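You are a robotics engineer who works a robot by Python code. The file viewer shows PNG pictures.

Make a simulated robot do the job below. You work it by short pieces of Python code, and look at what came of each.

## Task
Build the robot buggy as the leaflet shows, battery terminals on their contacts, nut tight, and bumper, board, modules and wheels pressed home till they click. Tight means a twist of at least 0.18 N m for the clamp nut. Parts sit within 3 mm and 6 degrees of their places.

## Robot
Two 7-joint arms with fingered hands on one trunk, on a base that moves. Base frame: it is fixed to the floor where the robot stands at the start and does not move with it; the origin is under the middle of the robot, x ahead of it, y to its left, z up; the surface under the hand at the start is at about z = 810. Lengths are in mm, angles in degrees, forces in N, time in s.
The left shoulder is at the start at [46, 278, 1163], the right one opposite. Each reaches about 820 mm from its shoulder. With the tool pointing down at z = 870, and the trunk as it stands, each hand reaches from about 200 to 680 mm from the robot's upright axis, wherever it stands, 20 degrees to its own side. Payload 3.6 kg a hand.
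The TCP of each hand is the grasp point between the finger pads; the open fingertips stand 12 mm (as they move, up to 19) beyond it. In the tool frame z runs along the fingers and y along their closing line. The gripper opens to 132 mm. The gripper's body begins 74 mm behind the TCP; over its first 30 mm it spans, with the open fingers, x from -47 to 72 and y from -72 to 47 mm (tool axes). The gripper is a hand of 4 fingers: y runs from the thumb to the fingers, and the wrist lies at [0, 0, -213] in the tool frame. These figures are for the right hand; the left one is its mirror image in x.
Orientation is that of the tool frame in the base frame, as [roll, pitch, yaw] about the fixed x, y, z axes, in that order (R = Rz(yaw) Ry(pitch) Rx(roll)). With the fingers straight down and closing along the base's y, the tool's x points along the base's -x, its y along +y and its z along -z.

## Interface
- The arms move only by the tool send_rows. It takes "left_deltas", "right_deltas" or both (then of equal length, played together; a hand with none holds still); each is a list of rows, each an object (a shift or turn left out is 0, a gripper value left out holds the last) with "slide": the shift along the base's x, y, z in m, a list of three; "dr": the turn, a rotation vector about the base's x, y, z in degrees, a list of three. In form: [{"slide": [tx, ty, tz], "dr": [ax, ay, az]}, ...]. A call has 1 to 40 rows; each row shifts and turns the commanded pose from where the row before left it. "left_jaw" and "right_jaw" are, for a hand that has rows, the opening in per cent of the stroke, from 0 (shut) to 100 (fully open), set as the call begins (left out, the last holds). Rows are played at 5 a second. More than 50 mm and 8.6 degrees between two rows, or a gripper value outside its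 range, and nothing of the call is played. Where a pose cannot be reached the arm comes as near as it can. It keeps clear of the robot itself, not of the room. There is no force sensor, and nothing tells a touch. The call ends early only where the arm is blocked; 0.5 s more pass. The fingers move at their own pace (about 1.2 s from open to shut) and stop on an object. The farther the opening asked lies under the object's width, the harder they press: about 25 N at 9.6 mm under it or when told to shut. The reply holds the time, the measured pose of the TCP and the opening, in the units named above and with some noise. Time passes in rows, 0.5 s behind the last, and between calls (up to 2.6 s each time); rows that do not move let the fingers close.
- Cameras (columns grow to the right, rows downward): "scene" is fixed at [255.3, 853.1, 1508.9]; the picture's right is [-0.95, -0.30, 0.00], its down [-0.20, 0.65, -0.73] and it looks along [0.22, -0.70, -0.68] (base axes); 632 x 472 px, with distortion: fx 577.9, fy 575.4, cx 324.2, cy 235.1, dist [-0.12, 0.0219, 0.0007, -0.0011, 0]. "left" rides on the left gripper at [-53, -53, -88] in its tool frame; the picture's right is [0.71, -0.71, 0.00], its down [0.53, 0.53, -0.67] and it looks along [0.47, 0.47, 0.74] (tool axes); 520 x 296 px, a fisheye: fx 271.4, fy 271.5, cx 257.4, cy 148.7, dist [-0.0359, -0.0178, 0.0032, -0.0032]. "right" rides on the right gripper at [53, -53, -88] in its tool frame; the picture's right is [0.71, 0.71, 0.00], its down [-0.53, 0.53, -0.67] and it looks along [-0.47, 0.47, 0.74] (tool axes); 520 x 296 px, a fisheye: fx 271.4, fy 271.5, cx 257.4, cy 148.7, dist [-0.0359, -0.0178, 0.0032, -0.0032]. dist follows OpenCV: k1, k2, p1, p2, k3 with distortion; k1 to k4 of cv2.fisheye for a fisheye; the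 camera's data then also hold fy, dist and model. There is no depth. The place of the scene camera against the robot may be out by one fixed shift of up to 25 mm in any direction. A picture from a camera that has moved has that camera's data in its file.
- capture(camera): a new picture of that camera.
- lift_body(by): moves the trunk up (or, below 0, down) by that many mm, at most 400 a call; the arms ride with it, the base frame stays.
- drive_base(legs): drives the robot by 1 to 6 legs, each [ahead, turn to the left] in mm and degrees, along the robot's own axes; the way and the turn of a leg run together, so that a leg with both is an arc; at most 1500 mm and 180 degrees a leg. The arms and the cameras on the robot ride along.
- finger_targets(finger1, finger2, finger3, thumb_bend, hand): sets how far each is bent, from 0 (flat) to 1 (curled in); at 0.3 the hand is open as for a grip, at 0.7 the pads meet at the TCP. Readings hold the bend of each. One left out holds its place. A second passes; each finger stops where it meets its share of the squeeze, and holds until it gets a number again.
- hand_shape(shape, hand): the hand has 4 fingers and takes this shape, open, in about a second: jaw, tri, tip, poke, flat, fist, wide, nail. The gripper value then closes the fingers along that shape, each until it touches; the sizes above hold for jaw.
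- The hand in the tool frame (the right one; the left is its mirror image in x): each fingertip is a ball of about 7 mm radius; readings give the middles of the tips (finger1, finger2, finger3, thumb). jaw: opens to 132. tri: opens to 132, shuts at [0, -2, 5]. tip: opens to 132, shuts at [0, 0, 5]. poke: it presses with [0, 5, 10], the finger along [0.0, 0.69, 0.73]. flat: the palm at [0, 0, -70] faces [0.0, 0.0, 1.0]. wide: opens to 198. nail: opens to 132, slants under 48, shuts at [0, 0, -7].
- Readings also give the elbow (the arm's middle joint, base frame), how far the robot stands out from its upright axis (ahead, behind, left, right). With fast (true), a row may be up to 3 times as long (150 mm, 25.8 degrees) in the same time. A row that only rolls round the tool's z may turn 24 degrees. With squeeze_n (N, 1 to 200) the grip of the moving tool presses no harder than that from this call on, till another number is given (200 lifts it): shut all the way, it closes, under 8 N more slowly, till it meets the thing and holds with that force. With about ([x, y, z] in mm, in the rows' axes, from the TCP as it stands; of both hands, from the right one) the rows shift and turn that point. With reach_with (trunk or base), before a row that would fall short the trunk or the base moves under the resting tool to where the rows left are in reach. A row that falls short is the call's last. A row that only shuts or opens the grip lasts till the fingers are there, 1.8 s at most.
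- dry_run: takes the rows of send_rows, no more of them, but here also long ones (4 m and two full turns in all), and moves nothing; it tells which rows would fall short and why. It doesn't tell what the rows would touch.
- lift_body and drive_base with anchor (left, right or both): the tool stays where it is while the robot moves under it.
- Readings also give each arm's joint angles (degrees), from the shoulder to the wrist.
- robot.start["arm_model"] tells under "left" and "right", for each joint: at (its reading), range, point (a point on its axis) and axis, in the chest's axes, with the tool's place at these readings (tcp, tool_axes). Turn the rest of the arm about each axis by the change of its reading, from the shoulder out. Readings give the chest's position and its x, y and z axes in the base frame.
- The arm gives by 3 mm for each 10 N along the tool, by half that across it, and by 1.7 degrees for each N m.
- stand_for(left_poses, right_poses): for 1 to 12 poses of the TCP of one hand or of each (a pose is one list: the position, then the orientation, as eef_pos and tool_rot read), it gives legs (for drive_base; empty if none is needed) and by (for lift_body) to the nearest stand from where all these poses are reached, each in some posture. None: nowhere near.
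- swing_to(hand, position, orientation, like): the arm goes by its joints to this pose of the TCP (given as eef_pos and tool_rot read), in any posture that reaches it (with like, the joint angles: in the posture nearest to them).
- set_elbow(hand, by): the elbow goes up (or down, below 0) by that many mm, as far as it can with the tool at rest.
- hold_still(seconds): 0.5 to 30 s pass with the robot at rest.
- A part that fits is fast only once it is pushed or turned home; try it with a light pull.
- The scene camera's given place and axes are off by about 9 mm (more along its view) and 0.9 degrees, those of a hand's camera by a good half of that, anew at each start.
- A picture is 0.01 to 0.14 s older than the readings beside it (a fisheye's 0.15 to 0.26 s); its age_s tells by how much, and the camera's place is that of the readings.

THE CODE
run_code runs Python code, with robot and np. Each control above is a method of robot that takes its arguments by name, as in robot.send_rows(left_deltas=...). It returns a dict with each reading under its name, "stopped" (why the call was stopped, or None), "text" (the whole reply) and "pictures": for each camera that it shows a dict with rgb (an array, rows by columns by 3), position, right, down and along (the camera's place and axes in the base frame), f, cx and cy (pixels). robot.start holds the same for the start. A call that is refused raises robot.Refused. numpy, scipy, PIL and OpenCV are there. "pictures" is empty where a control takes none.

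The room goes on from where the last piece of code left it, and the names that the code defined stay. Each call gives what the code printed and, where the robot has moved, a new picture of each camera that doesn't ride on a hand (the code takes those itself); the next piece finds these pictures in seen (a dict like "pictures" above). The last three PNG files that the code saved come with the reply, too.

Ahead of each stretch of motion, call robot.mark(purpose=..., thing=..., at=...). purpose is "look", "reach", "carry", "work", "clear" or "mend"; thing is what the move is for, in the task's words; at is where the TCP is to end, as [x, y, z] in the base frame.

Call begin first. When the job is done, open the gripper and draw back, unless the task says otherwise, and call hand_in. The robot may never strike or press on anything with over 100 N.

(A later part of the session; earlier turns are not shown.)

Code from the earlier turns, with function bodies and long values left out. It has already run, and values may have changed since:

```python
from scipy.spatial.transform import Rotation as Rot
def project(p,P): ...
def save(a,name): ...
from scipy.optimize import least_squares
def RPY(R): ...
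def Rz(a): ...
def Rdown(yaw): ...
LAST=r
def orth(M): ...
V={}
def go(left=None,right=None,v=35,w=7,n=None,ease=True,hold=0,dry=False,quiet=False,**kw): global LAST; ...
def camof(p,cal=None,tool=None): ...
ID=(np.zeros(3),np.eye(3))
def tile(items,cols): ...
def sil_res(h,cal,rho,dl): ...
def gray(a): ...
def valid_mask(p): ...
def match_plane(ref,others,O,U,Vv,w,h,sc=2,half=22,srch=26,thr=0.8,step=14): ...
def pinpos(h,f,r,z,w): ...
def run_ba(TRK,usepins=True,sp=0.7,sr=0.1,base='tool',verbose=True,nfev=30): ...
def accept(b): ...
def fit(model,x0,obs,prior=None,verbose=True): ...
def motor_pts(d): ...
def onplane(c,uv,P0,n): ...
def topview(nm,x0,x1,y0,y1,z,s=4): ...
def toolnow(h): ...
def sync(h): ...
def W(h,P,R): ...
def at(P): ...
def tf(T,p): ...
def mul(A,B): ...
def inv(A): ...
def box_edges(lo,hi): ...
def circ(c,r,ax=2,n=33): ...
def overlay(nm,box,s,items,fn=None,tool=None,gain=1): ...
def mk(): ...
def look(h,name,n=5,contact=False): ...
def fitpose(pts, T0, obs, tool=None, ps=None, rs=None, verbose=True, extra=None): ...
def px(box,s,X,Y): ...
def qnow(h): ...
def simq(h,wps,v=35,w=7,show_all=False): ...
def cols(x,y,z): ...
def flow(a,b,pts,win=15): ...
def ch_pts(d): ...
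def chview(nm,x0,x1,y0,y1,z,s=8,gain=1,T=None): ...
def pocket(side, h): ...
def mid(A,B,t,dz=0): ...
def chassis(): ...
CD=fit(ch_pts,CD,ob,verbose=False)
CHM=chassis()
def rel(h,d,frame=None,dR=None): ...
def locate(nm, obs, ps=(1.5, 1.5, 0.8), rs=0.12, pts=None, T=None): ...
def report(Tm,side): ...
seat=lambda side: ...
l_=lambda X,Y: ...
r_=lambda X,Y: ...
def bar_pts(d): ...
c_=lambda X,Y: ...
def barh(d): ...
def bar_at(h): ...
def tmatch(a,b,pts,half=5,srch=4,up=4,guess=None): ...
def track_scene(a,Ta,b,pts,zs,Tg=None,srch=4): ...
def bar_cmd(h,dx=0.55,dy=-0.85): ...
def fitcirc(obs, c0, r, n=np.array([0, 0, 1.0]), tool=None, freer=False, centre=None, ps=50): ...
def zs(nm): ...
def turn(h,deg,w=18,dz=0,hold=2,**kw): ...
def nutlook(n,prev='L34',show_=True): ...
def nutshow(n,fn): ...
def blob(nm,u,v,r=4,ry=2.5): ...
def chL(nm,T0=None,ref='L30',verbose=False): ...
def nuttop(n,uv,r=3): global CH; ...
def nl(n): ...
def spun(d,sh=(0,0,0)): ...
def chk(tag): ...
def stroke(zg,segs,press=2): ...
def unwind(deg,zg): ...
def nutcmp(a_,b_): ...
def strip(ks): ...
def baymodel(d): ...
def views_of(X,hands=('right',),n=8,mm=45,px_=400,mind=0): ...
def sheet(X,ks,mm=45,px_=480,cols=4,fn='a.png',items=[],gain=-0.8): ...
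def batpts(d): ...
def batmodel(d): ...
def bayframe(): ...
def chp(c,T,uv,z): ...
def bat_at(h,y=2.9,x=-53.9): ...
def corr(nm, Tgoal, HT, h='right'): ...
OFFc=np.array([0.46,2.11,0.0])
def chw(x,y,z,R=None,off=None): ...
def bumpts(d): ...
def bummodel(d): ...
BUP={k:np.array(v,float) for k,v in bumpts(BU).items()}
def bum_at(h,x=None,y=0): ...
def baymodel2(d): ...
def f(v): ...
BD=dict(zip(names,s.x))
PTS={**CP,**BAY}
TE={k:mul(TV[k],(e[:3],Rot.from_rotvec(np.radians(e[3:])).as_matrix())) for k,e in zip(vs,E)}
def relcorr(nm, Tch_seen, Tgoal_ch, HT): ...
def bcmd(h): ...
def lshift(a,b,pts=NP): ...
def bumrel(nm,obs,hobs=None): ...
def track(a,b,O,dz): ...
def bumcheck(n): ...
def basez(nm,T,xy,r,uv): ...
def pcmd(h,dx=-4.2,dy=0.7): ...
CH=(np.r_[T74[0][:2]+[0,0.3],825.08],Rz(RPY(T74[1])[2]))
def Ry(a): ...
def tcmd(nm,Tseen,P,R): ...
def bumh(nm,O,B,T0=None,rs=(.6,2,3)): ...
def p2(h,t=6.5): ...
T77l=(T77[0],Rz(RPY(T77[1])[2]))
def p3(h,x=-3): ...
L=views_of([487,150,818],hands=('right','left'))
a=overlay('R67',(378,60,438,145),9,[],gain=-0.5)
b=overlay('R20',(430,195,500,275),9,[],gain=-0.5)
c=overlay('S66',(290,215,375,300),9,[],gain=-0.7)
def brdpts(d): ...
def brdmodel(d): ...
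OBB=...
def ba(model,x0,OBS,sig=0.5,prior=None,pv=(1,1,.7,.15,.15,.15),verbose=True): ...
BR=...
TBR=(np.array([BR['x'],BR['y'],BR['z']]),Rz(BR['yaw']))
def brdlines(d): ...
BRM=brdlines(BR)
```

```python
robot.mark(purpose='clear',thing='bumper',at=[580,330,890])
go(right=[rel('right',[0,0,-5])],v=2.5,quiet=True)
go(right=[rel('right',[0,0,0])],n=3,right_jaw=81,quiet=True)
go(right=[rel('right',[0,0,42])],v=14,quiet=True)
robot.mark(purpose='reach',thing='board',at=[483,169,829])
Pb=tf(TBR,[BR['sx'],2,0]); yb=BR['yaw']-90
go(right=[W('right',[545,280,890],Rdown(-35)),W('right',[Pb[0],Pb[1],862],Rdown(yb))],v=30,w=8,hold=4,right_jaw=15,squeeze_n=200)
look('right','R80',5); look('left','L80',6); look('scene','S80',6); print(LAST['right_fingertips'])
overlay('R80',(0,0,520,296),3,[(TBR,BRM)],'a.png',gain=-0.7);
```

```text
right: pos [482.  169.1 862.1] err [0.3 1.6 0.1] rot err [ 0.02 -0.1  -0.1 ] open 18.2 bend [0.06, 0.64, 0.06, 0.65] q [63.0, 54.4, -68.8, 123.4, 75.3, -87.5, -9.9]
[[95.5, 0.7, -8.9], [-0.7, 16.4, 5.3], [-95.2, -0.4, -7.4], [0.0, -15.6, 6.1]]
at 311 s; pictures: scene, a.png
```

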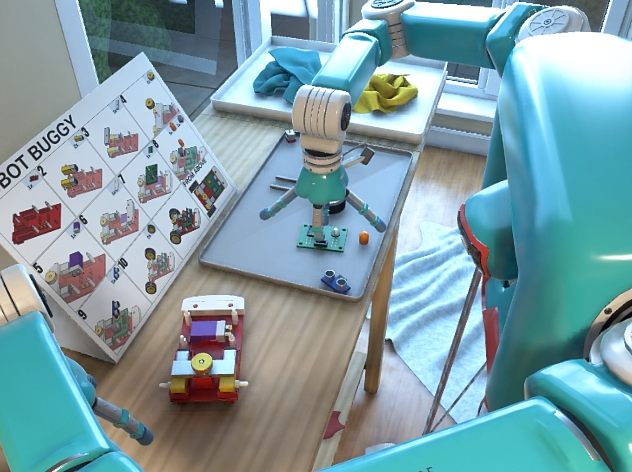

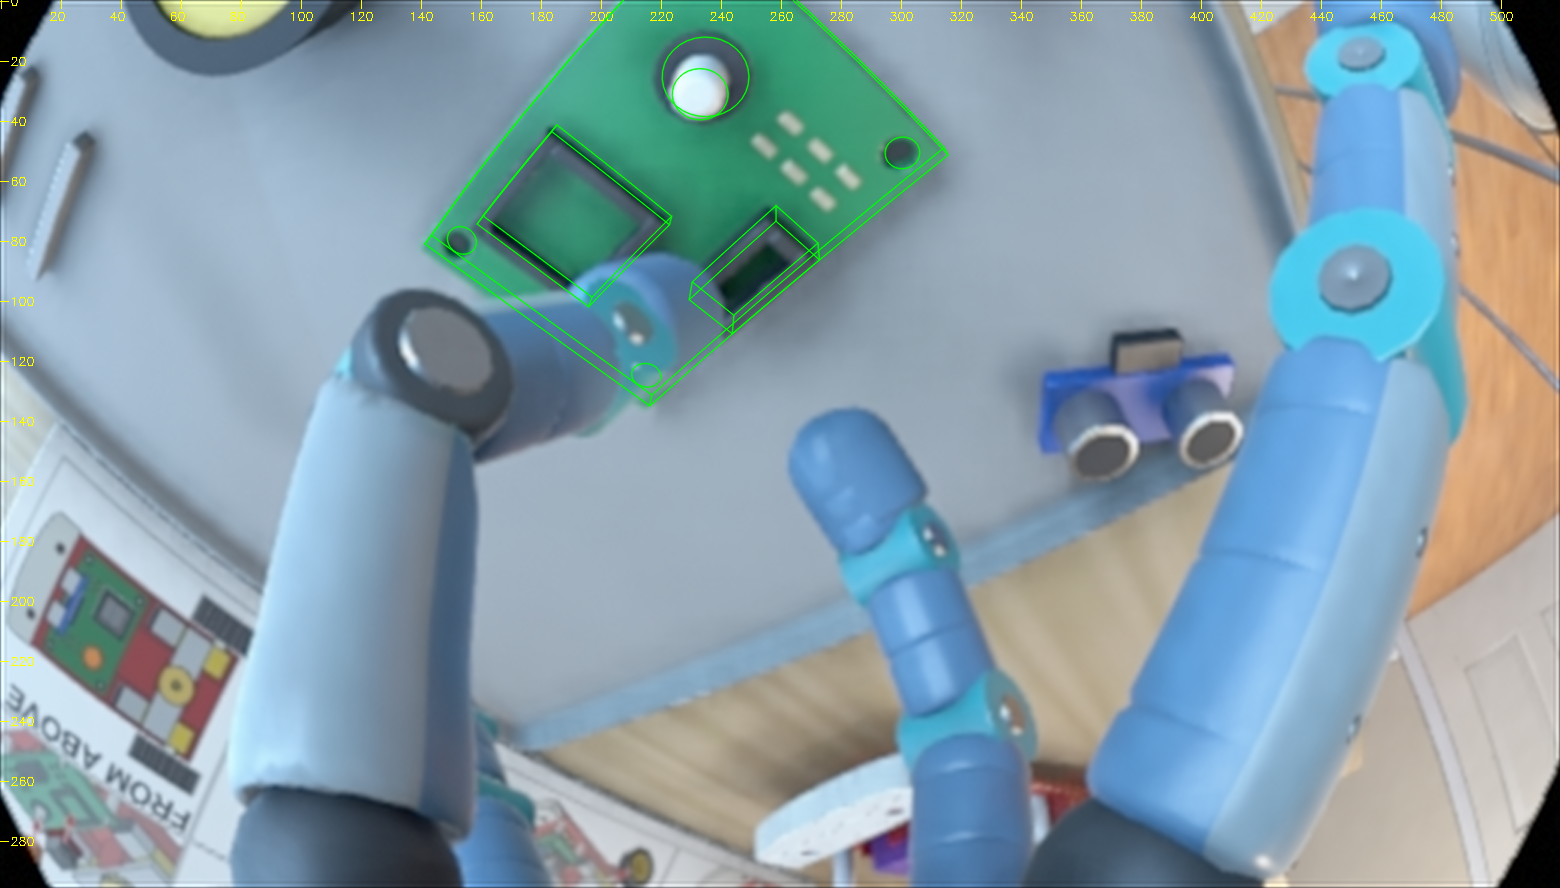

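```python
overlay('R80',(135,0,325,125),9,[(TBR,BRM)],'b.png',gain=-0.6)
go(right=[W('right',[Pb[0],Pb[1],836],Rdown(yb)),W('right',[Pb[0],Pb[1],829.3],Rdown(yb))],v=9,hold=1)
go(right=[rel('right',[0,0,0])],n=1,hold=1,right_jaw=0); print(LAST['right_fingertips'])
robot.mark(purpose='carry',thing='board',at=at(tf(CH,[-34,2,40])))
go(right=[rel('right',[0,0,30])],v=8,hold=3); print(LAST['right_fingertips'])
look('right','R81',5)
HBR=mul(inv((np.array([Pb[0],Pb[1],829.3]),Rdown(yb))),TBR)
overlay('R81',(100,0,350,170),7,[(mul(V['R81']['tool'],HBR),BRM)],'a.png',gain=-0.7);
```

```text
right: pos [482.5 169.1 829.8] err [0.8 1.6 0.5] rot err [-0.08 -0.12 -0.2 ] open 18.6 bend [0.06, 0.64, 0.06, 0.65] q [60.2, 52.8, -71.2, 121.3, 70.9, -85.3, -10.7]
right: pos [482.7 170.2 833. ] err [1.  2.7 3.7] rot err [ 0.13 -0.18 -0.1 ] open 8.0 bend [0.11, 0.71, 0.14, 0.68] q [60.2, 52.8, -71.0, 121.3, 71.0, -85.2, -10.8]
[[91.0, -0.5, -5.1], [0.1, 5.8, 2.3], [-86.9, 0.4, -1.6], [0.2, -5.2, 2.0]]
right: pos [483.  169.6 859.4] err [1.3 2.1 0.1] rot err [ 0.02 -0.1  -0.2 ] open 7.1 bend [0.28, 0.71, 0.19, 0.68] q [62.7, 54.2, -68.8, 123.2, 74.9, -87.5, -10.1]
[[75.0, 0.1, 4.3], [0.1, 5.8, 2.3], [-81.9, 0.1, 1.2], [0.2, -5.2, 2.0]]
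at 316 s; pictures: scene, b.png, a.png
```

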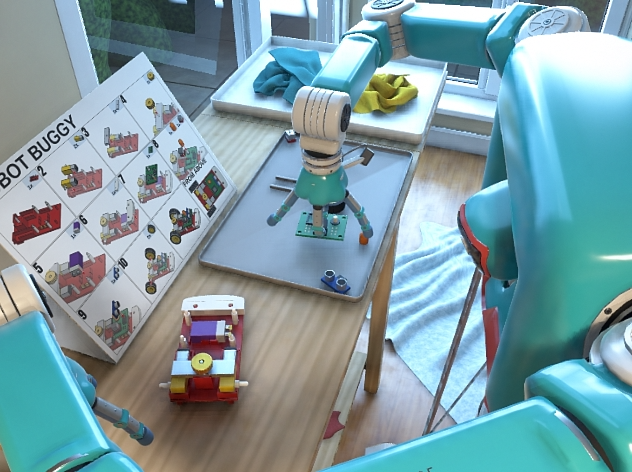

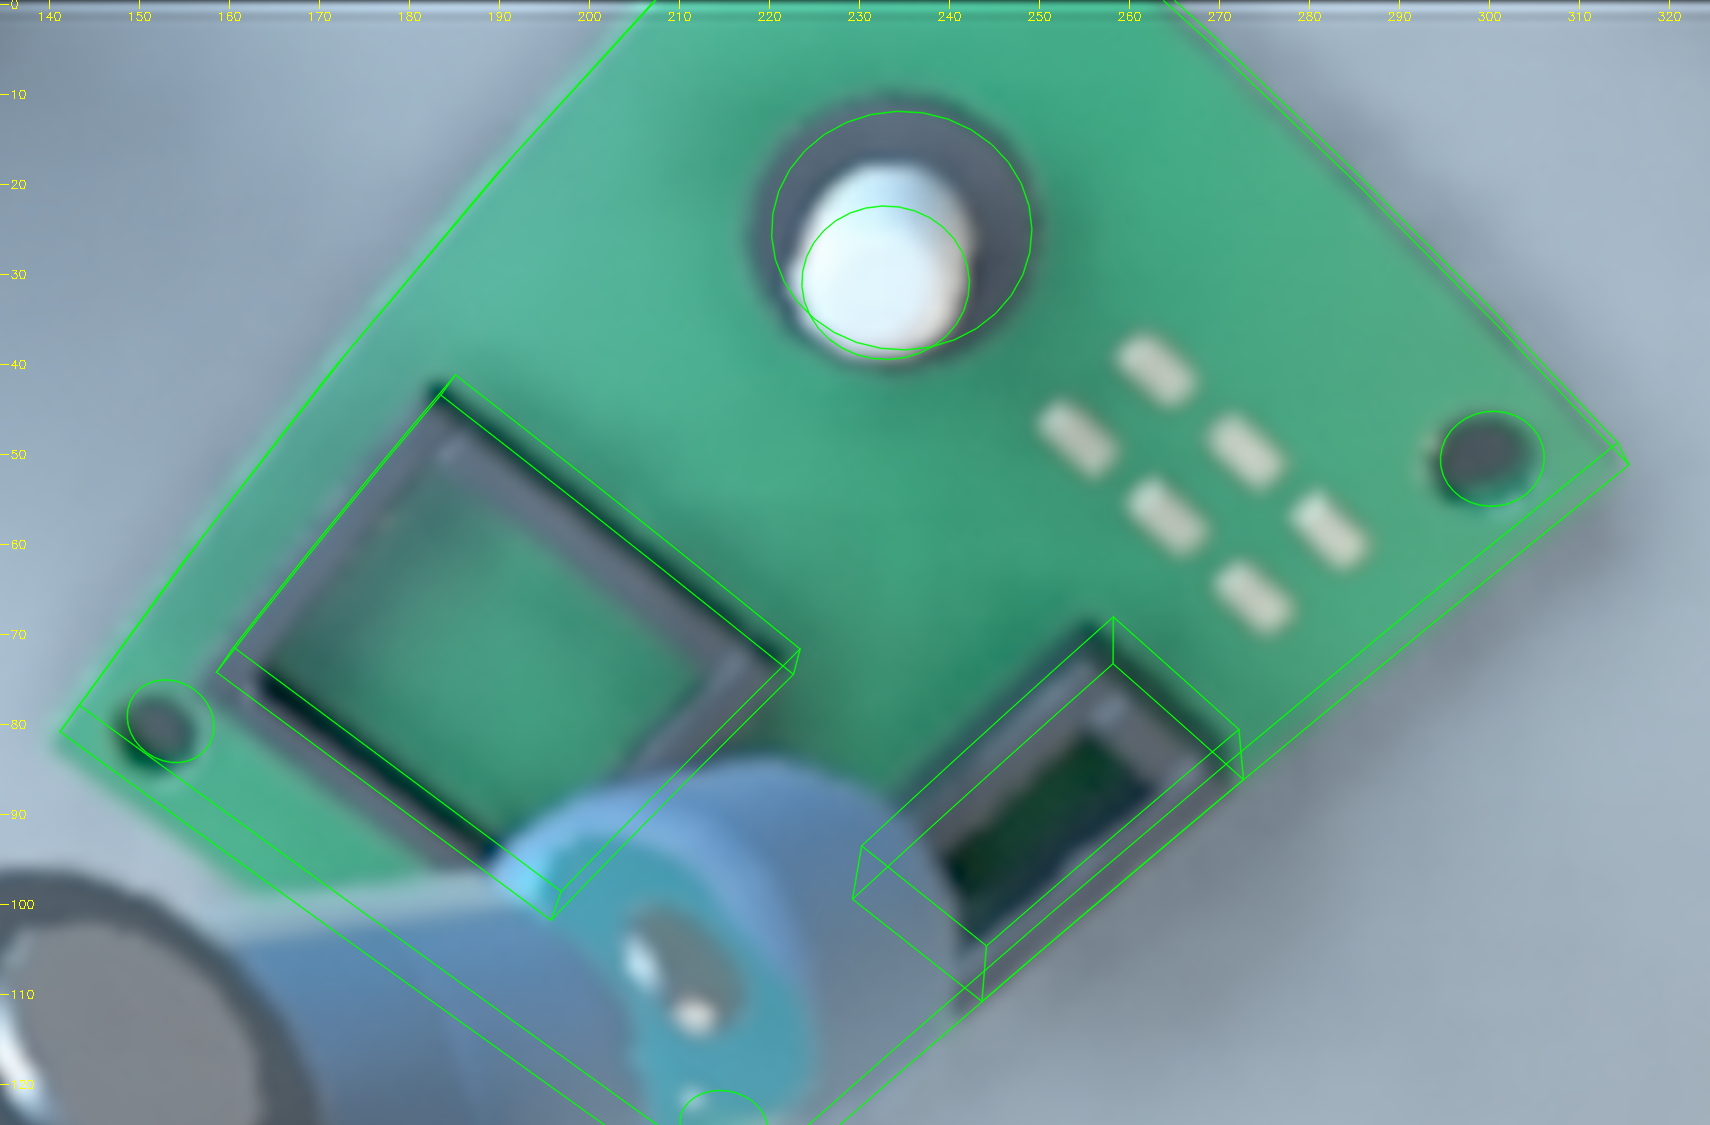

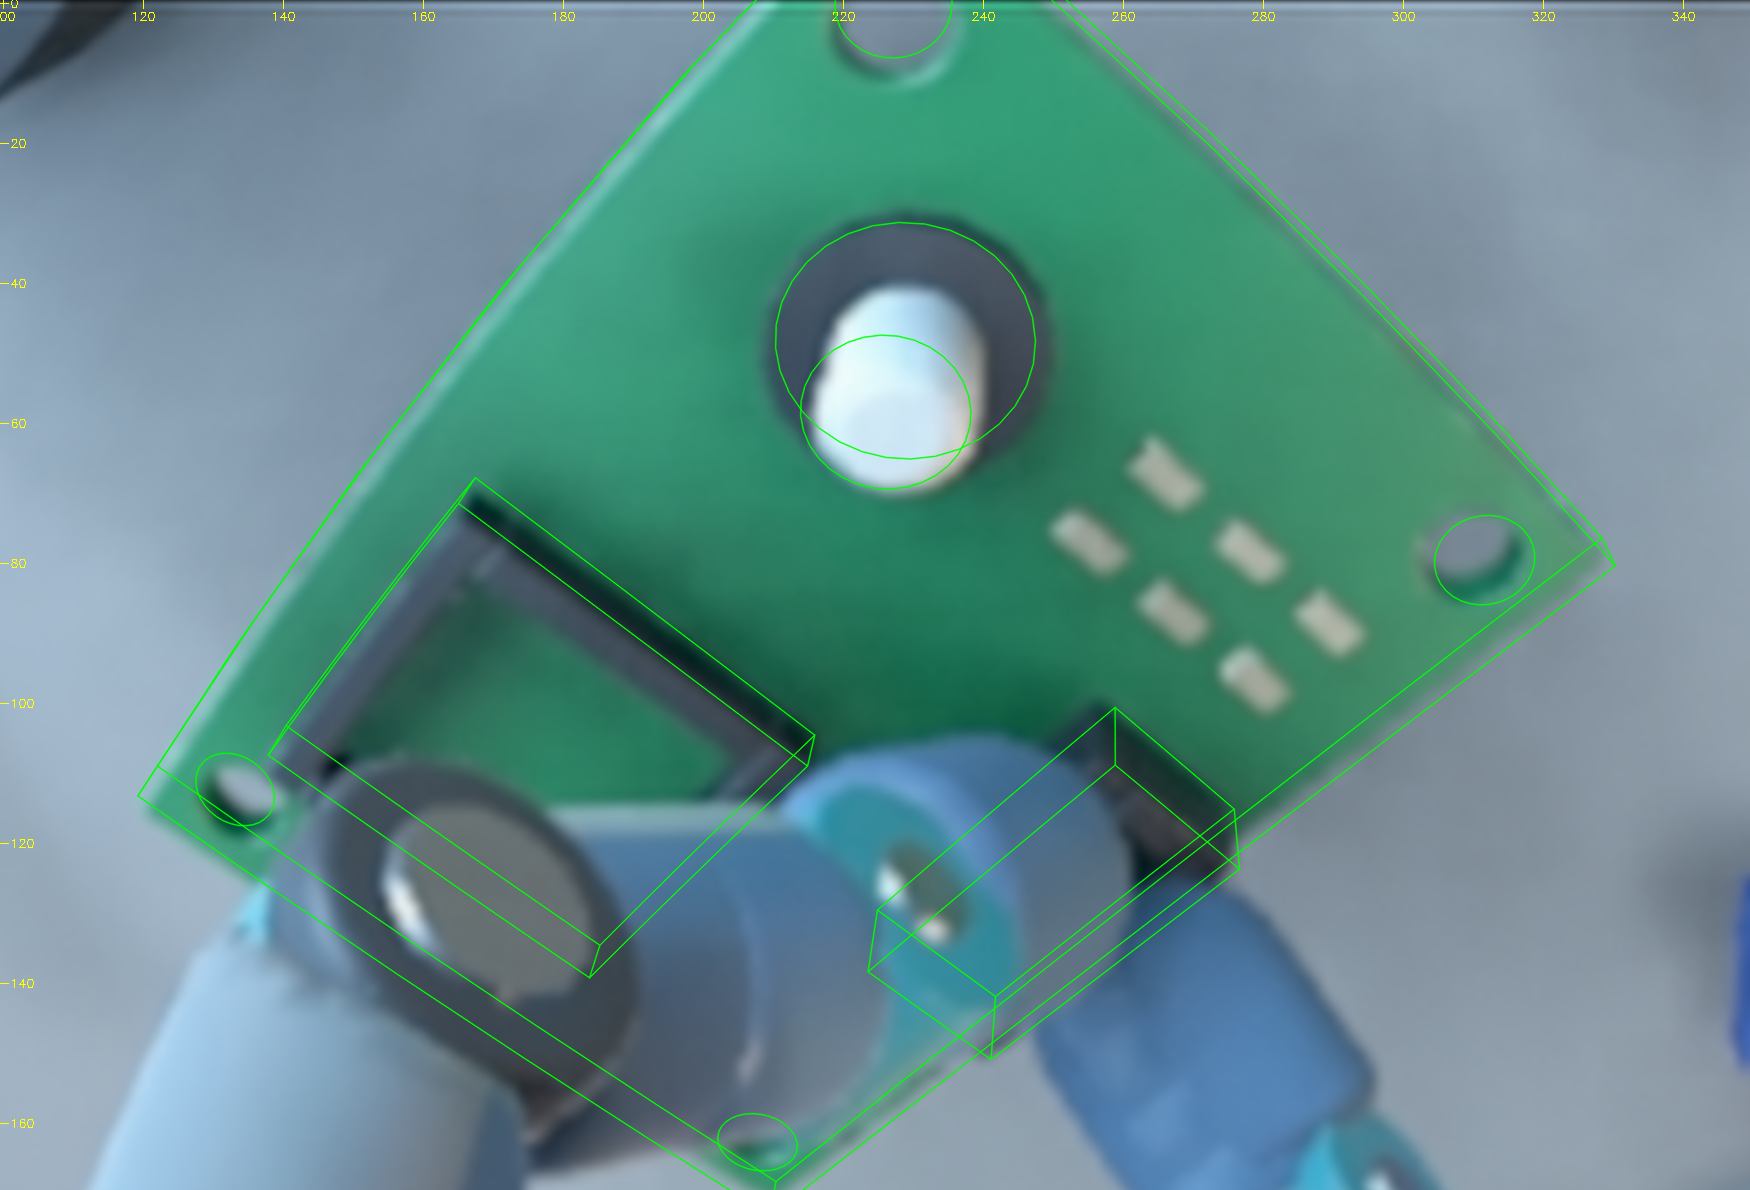

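```python
OBB['R80']=dict(hFL=(299.5,50.8,.3),hRR=(152,81,.3),post=(232.5,31.3,.3),cRR=(140.3,82.3),cFL=(314.5,51.5),qRL=(181.8,44.3),qFL=(222.3,75),qRR=(157.5,76),sRL=(256.5,73.5),sFL=(271.5,86.7))
BR=ba(brdmodel,BR,OBB,prior={'hx':(22.82,0.15),'hy':(33.85,0.15)}); BRP=brdpts(BR); BRM=brdlines(BR)
HO81=dict(hFL=(310.3,79.3),hRR=(133.8,113.5),hRL=(227.5,2.8),post=(227.3,60.5),cRR=(120.5,115.7),cFL=(328.5,80.3),qRL=(165.3,73),qFL=(214.5,109.7))
HBR=fitpose(BRP,HBR,[('R81',k,uv,.8 if k[0] in'cq' or k=='hRL' else .4) for k,uv in HO81.items()],tool=ID,ps=[3,3,3],rs=[4,4,4]); print(HBR[0],RPY(HBR[1]))
SP=[(234,308.7),(230.7,334.5),(181.3,334),(199.5,360.3),(163,383.5),(240,384),(222,322),(192,333)]; SZ=[32,32,32,42,11,11,18,18]
CH=track_scene('S66',TE['S66'],'S80',SP,SZ,Tg=(np.r_[T77l[0][:2],TE['S66'][0][2]],T77l[1])); CH=(np.r_[CH[0][:2],825.08],Rz(RPY(CH[1])[2]))
BX=(BD['sf']+BD['sr'])/2
def brd_ch(h): return (np.array([BX,0,h+BR['t']]),np.eye(3))   # h: underside
Th=mul(mul(CH,brd_ch(32.3+9)),inv(HBR)); print(Th[0],RPY(Th[1]))
wp=[W('right',[505,225,895],Rdown(-25)),W('right',[555,335,903],Rdown(-110)),(Th[0]-OFFc+[0,0,14],Th[1]),(Th[0]-OFFc,Th[1])]
simq('right',wp)
```

```text
x=488.00±0.55 y=148.19±0.61 z=817.93±0.57 yaw=99.80±0.15 hx=23.07±0.13 hy=33.91±0.11 a=28.63±0.18 b=39.52±0.18 t=3.66±0.43 sx=20.59±0.19 sy=0.07±0.18 sa=5.38±0.13 sb=11.03±0.19 sh=6.22±0.29 qx=-9.47±0.19 qy=-14.91±0.20 qa=13.29±0.15 qb=11.84±0.17 qh=3.39±0.25 px=-9.69±0.19 py=20.96±0.20 ph=11.59±0.38
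R61 [-0.16  0.27  0.78  0.02  0.01  0.12] {'cFR': [-1.1, 0.2], 'cFL': [1.2, 0.2], 'bFR': [-0.8, 0.0], 'uFR': [0.4, -1.2]}
R14 [ 0.14  0.28 -0.11 -0.01  0.01 -0.04] {'sRR': [-1.7, -1.2]}
R67 [-0.34 -0.72  0.1  -0.03  0.01  0.  ] {'cFR': [1.4, 0.1], 'sFR': [-0.1, 0.9], 'uRR': [-0.8, -0.5]}
R20 [ 0.44  0.1  -0.15 -0.03 -0.   -0.05] {'post': [0.4, -1.0]}
S66 [-0.05 -0.   -0.01 -0.    0.02 -0.02] {}
R80 [-0.03  0.01 -0.51  0.01  0.07 -0.04] {}
d [-0.69  0.44  0.75  1.49  0.33 -0.13] +- [0.17 0.13 0.3  0.5  0.39 0.18]
res [('hFL', [-0.1, 0.2]), ('hRR', [-0.0, 0.2]), ('hRL', [-0.7, -0.3]), ('post', [0.0, -0.0]), ('cRR', [-0.5, -1.1]), ('cFL', [0.0, -0.2]), ('qRL', [0.4, 0.2]), ('qFL', [1.0, -0.3])]
[ -2.69 -20.36  12.74] [-179.67   -1.49   89.86]
[[-1.18, -1.65, 0.38], [-0.11, 0.07, 0.91], [0.17, 1.51, 0.95], [1.4, 1.02, 0.86], [1.13, 2.25, 0.91], [1.57, -0.13, 0.94], [0.15, 0.36, 0.91], [0.03, 0.89, 0.99]]
chassis [586.74 358.51 825.35] -69.18547998246653 stud moved [-2.05  0.6   0.04]
[577.05 391.64 883.29] [178.51   0.32  20.68]
right end q [ 75.  10. -59.  66.  67. -98. 144.] worst 0.0 min [ 63.  10. -69.  66.  67. -99.  -8.] max [ 76.  54. -58. 123.  78. -88. 144.] elbow [ 474.  125. 1076.]
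at 316 s; pictures: none, as the robot has not moved
```

```python
go(right=wp,v=14,w=8.3,hold=4)
look('right','R82',5); look('left','L82',6); look('scene','S82',5); print(zs('R82'))
overlay('R82',(90,0,390,230),6,[(mul(V['R82']['tool'],HBR),BRM),(CH,CHM)],'a.png',gain=-0.7); overlay('L82',(245,215,355,296),12,[(mul(V['R82']['tool'],HBR),BRM),(CH,CHM)],'b.png',gain=-0.9);
```

```text
right: pos [578.7 392.4 884.2] err [2.11 2.87 0.91] rot err [0.19 0.04 0.32] open 7.0 bend [0.28, 0.71, 0.19, 0.68] q [76.4, 9.9, -59.4, 66.1, 68.0, -97.3, 143.7]
[883.29   0.51   3.93  -0.44   2.11   2.87   0.91   0.14   0.02   0.3 ]
at 322 s; pictures: scene, a.png, b.png
```

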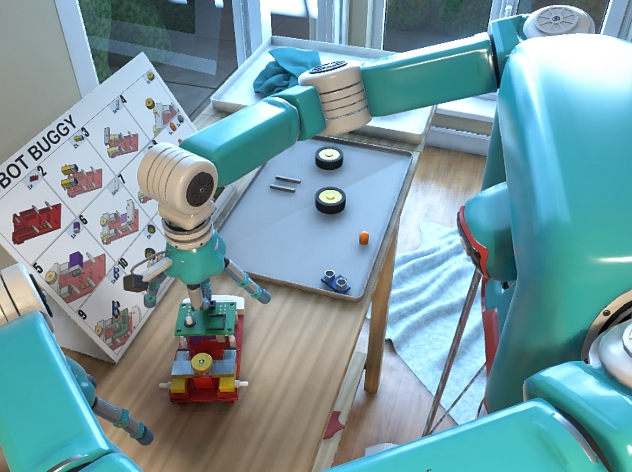

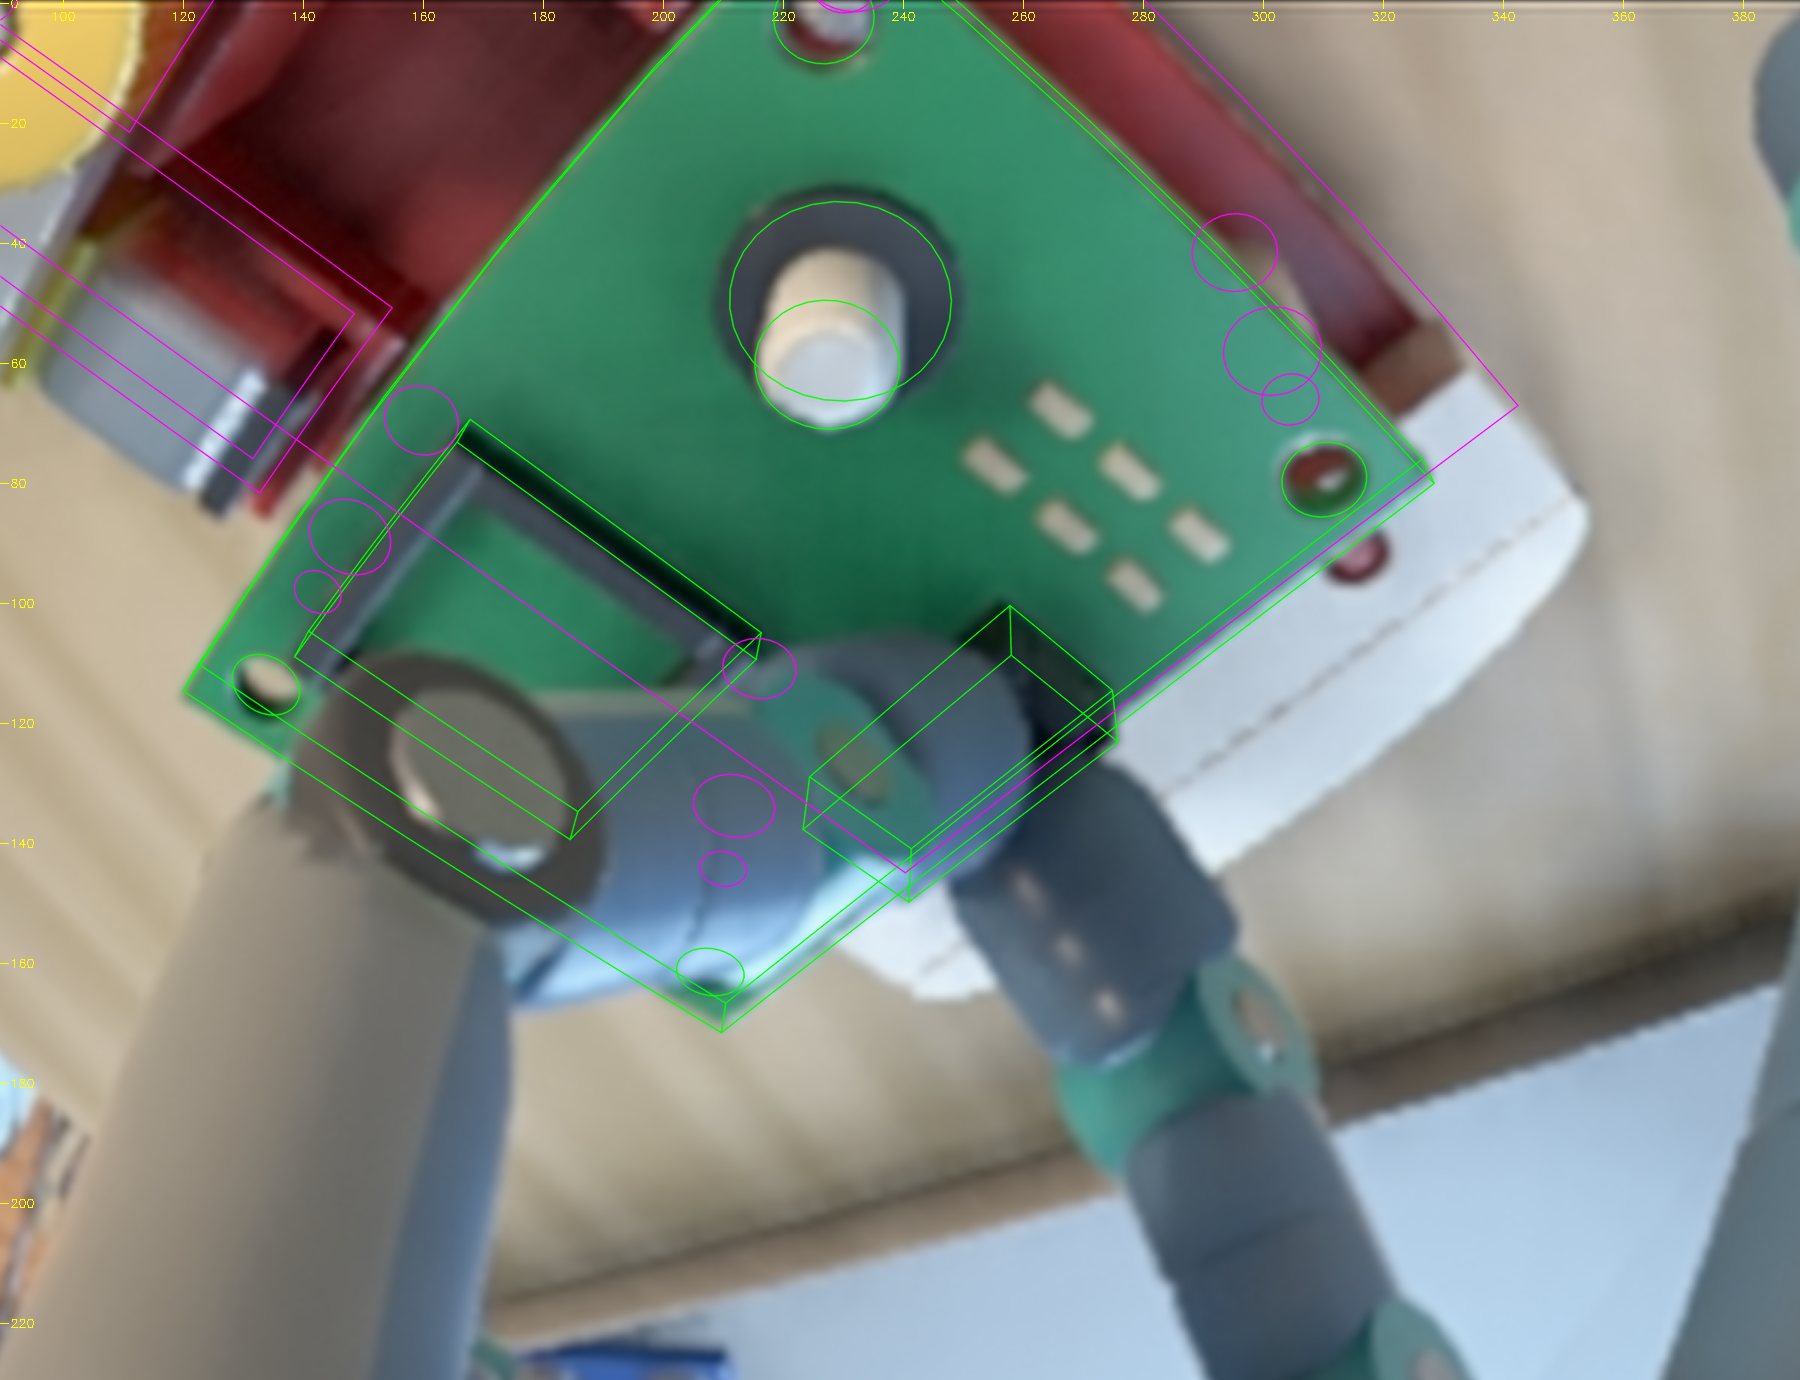

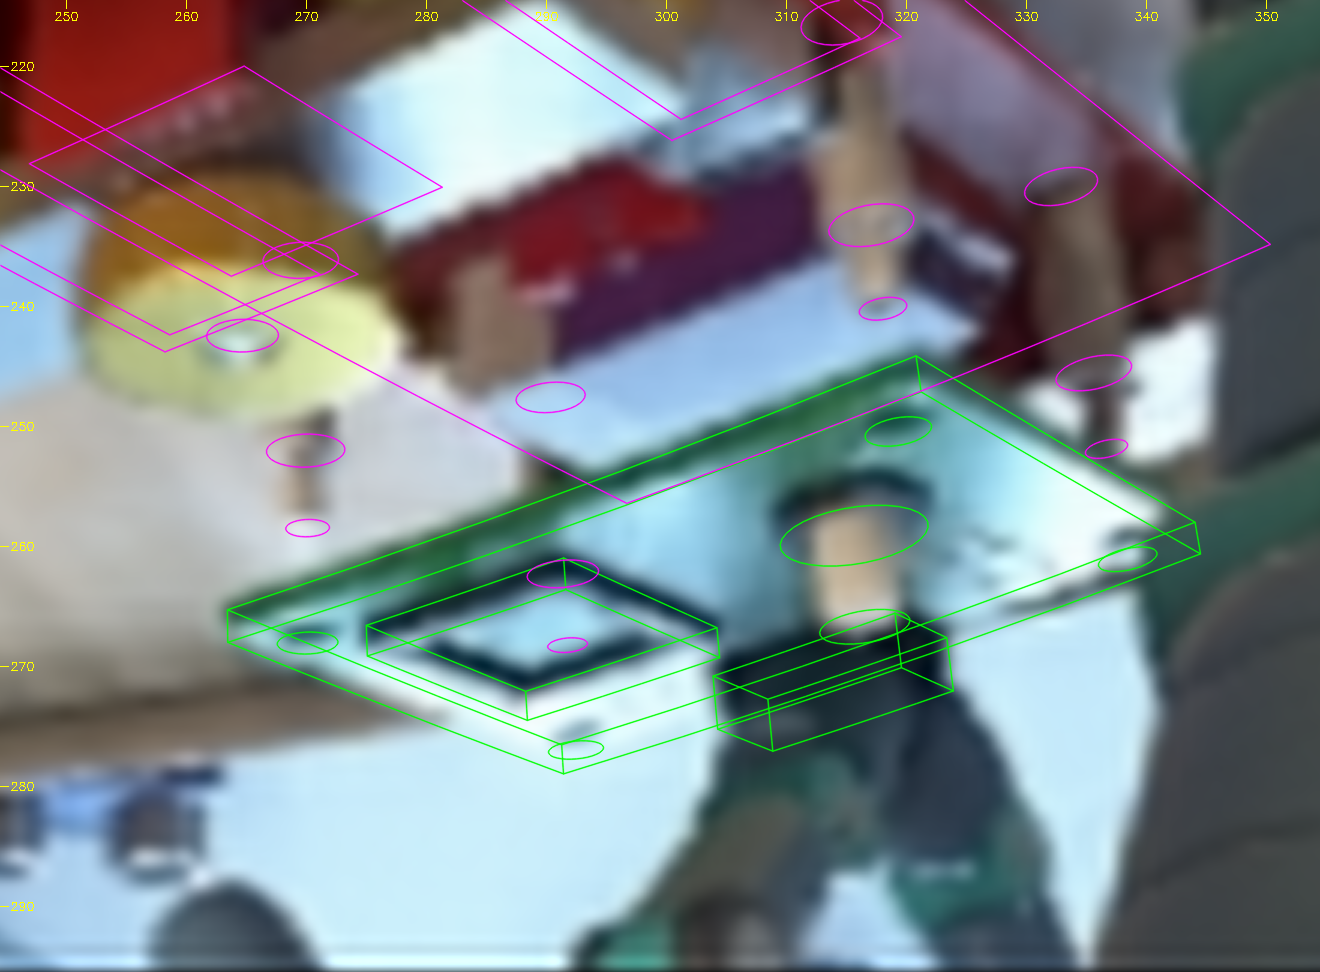

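```python
for k,v in BUP.items(): PTS['u'+k]=v+np.array([-8.75,0.05,14.5])
a=overlay('R82',(50,0,170,100),8,[],gain=-0.7); b=overlay('R82',(280,25,360,125),8,[],gain=-0.7); c=overlay('R82',(210,0,250,25),8,[],gain=-0.7)
b[-200:,:320]=c
save(np.hstack([a,b]),'a.png')
a=overlay('S82',(160,290,260,400),9,[(mul(V['R82']['tool'],HBR),BRM)],gain=-0.9); save(a,'b.png')
print({k:project(camof(V['R82']),tf(CH,PTS[k])).round(1).tolist() for k in('stud','rfi','rfo','uhl','url','urlb','RL')})
```

```text
{'stud': [87.6, -2.9], 'rfi': [154.9, 50.6], 'rfo': [132.8, 81.6], 'uhl': [315.0, 87.6], 'url': [333.9, 57.0], 'urlb': [328.3, 48.1], 'RL': [230.2, -3.5]}
at 322 s; pictures: a.png, b.png
```

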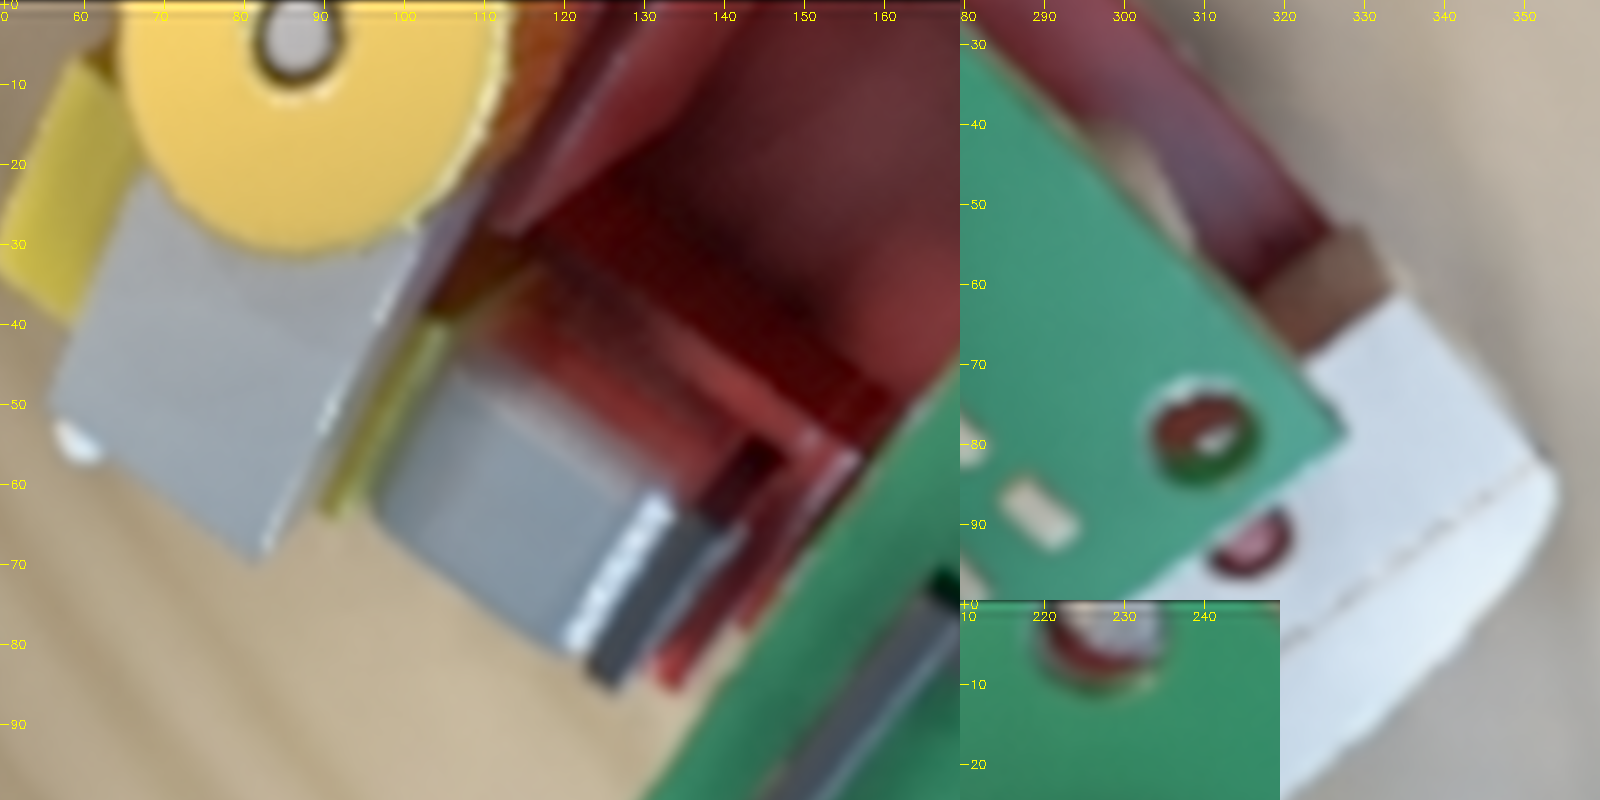

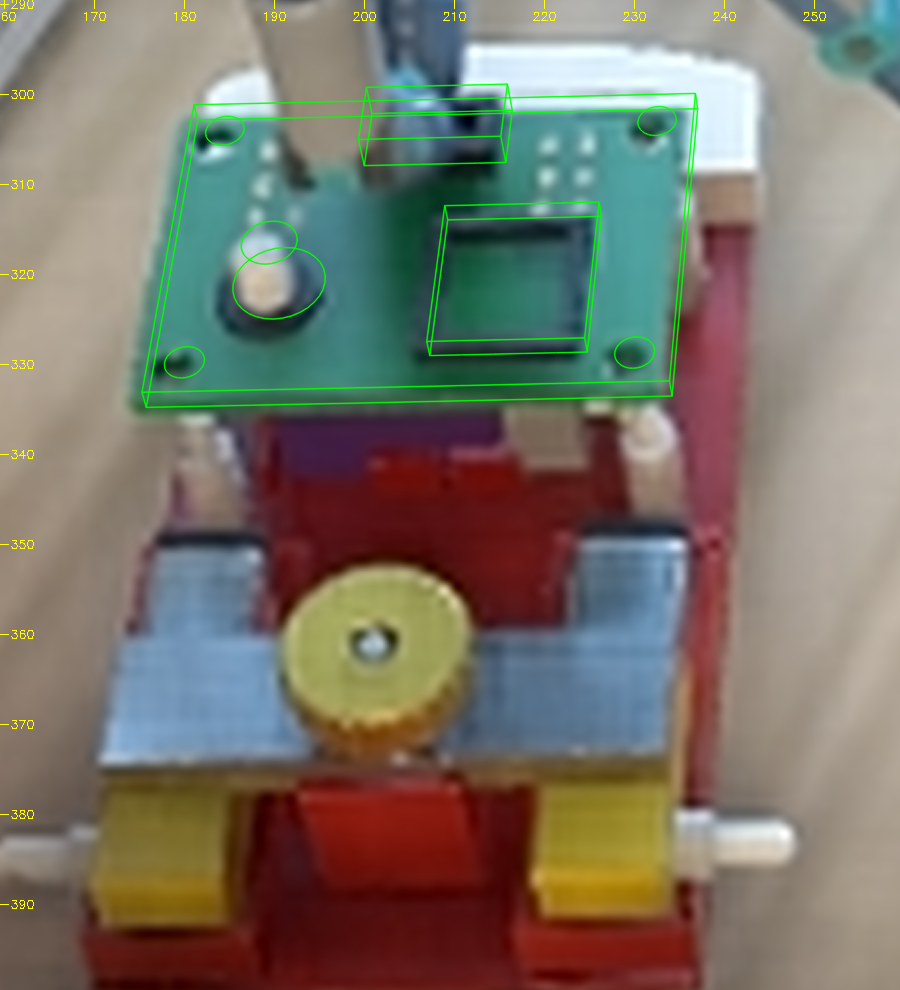

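```python
PTS['stud2']=np.array([CD['st'],0,42.2])
O82=dict(stud2=(86.7,4.5,.5),rfi=(157.3,56.5,1),rfo=(133.5,86.3,1),uhl=(315.5,92,.4),url=(334.7,61,.6),urlb=(329.5,52.3,.8),RL=(229.5,0.3,.7))
T82=fitpose(PTS,CH,[('R82',k,uv[:2],uv[2]) for k,uv in O82.items()],ps=[8,8,1.5],rs=[.3,.3,4]); print(T82[0],RPY(T82[1]))
m=tmatch('R81','R82',[HO81[k] for k in('post','qRL','qFL')]+[(262,72),(282,91)],half=10,srch=4); print(m-np.c_[[HO81[k] for k in('post','qRL','qFL')]+[(262,72),(282,91)],np.zeros(5)])
Tb=mul(inv(T82),mul(V['R82']['tool'],HBR)); print('board in chassis',Tb[0]-[BX,0,BR['t']],RPY(Tb[1]))
# cross-check: left and scene views
T_L=fitpose(PTS,CH,[('L82','stud2',(264.5,243.3)),('L82','RR',(269.7,258)),('L82','RL',(317.7,240)),('L82','FL',(336.7,252))],ps=[8,8,.01],rs=[.01,.01,4],verbose=False)
T_S=fitpose(PTS,CH,[('S82','stud2',(201,361.2)),('S82','RR',(230.5,335.2)),('S82','RL',(181.3,335.5))],ps=[8,8,.01],rs=[.01,.01,1],verbose=False)
Tw=mul(CH,Tb)
for nm,T_,ob in(('L82',T_L,dict(hRR=(270.5,267),hFR=(292.7,275.5),hFL=(338.5,259.3),hRL=(319,249.3))),('S82',T_S,dict(hRR=(229.3,329.7),hRL=(178.3,330.3),hFL=(183.5,305),hFR=(231.5,304),post=(188.5,318)))):
    print(nm,{k:(np.array(uv)-project(camof(V[nm]),tf(mul(T_,Tb),BRP[k]))).round(1).tolist() for k,uv in ob.items()})
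```

```text
d [-0.2  -2.38  1.03 -0.24 -0.12  0.56] +- [0.23 0.2  0.41 0.29 0.26 0.18]
res [('stud2', [-0.2, -0.2]), ('rfi', [-1.3, -0.6]), ('rfo', [0.8, 0.2]), ('uhl', [0.2, -0.2]), ('url', [-0.3, 0.1]), ('urlb', [-0.6, -0.3]), ('RL', [0.6, 2.1])]
[586.54 356.13 826.11] [  0.02  -0.26 -68.63]
[[ 0.4   1.43  0.9 ]
 [-0.44  0.24  0.9 ]
 [-0.82 -0.32  0.83]
 [ 0.27  0.56  0.97]
 [ 0.23  0.53  0.94]]
board in chassis [-1.7   1.53 40.47] [ 0.    0.4  -0.26]
L82 {'hRR': [0.7, 0.5], 'hFR': [0.6, -0.1], 'hFL': [-0.1, -0.3], 'hRL': [-0.8, 0.6]}
S82 {'hRR': [0.8, -0.8], 'hRL': [-0.1, -0.9], 'hFL': [0.2, -0.5], 'hFR': [0.1, -0.8], 'post': [0.5, 0.0]}
at 322 s; pictures: none, as the robot has not moved
```

```python
T82l=(T82[0],Rz(RPY(T82[1])[2])); BADJ=np.array([-0.3,0.1,0])
def bdc(h,adj=None): g=brd_ch(h); return relcorr('R82',T82l,(g[0]+(BADJ if adj is None else adj),g[1]),HBR)
go(right=[bdc(34)],n=4,hold=3)
look('right','R83',5); look('left','L83',6); look('scene','S83',5); print(zs('R83'))
a=overlay('R83',(208,0,248,25),16,[],gain=-0.8); b=overlay('R83',(290,60,330,100),12,[],gain=-0.8); c=overlay('R83',(115,95,155,130),12,[],gain=-0.8); d=overlay('L83',(255,230,350,290),8,[],gain=-0.9); e=overlay('S83',(165,295,250,350),8,[],gain=-0.9)
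save(tile([a,b,c,d,e],3)[:,:1990],'a.png')
pts=[v[:2] for k,v in O82.items() if k!='RL']; ks=[k for k in O82 if k!='RL']
Tg=mul(mul(V['R83']['tool'],HBR),inv((brd_ch(34)[0]+BADJ,np.eye(3))))
g=[project(camof(V['R83']),tf(Tg,PTS[k])) for k in ks]; m=tmatch('R82','R83',pts,half=5,srch=4,guess=g); print(ks,np.c_[m[:,:2]-g,m[:,2]].round(2).tolist())
```

```text
right: pos [578.7 389.1 877. ] err [ 2.76  1.5  -0.13] rot err [-0.14 -0.11  0.07] open 7.0 bend [0.28, 0.71, 0.19, 0.68] q [75.8, 10.0, -59.8, 66.2, 67.5, -97.2, 143.8]
[877.13   2.09   4.03  -0.14   2.76   1.5   -0.13  -0.12  -0.06   0.09]
['stud2', 'rfi', 'rfo', 'uhl', 'url', 'urlb'] [[-1.9, 0.16, 0.97], [-4.0, -3.25, 0.61], [-2.41, -1.25, 0.91], [-2.35, -2.35, 0.94], [-2.02, -2.72, 0.96], [-2.67, -3.03, 0.97]]
at 323 s; pictures: scene, a.png
```

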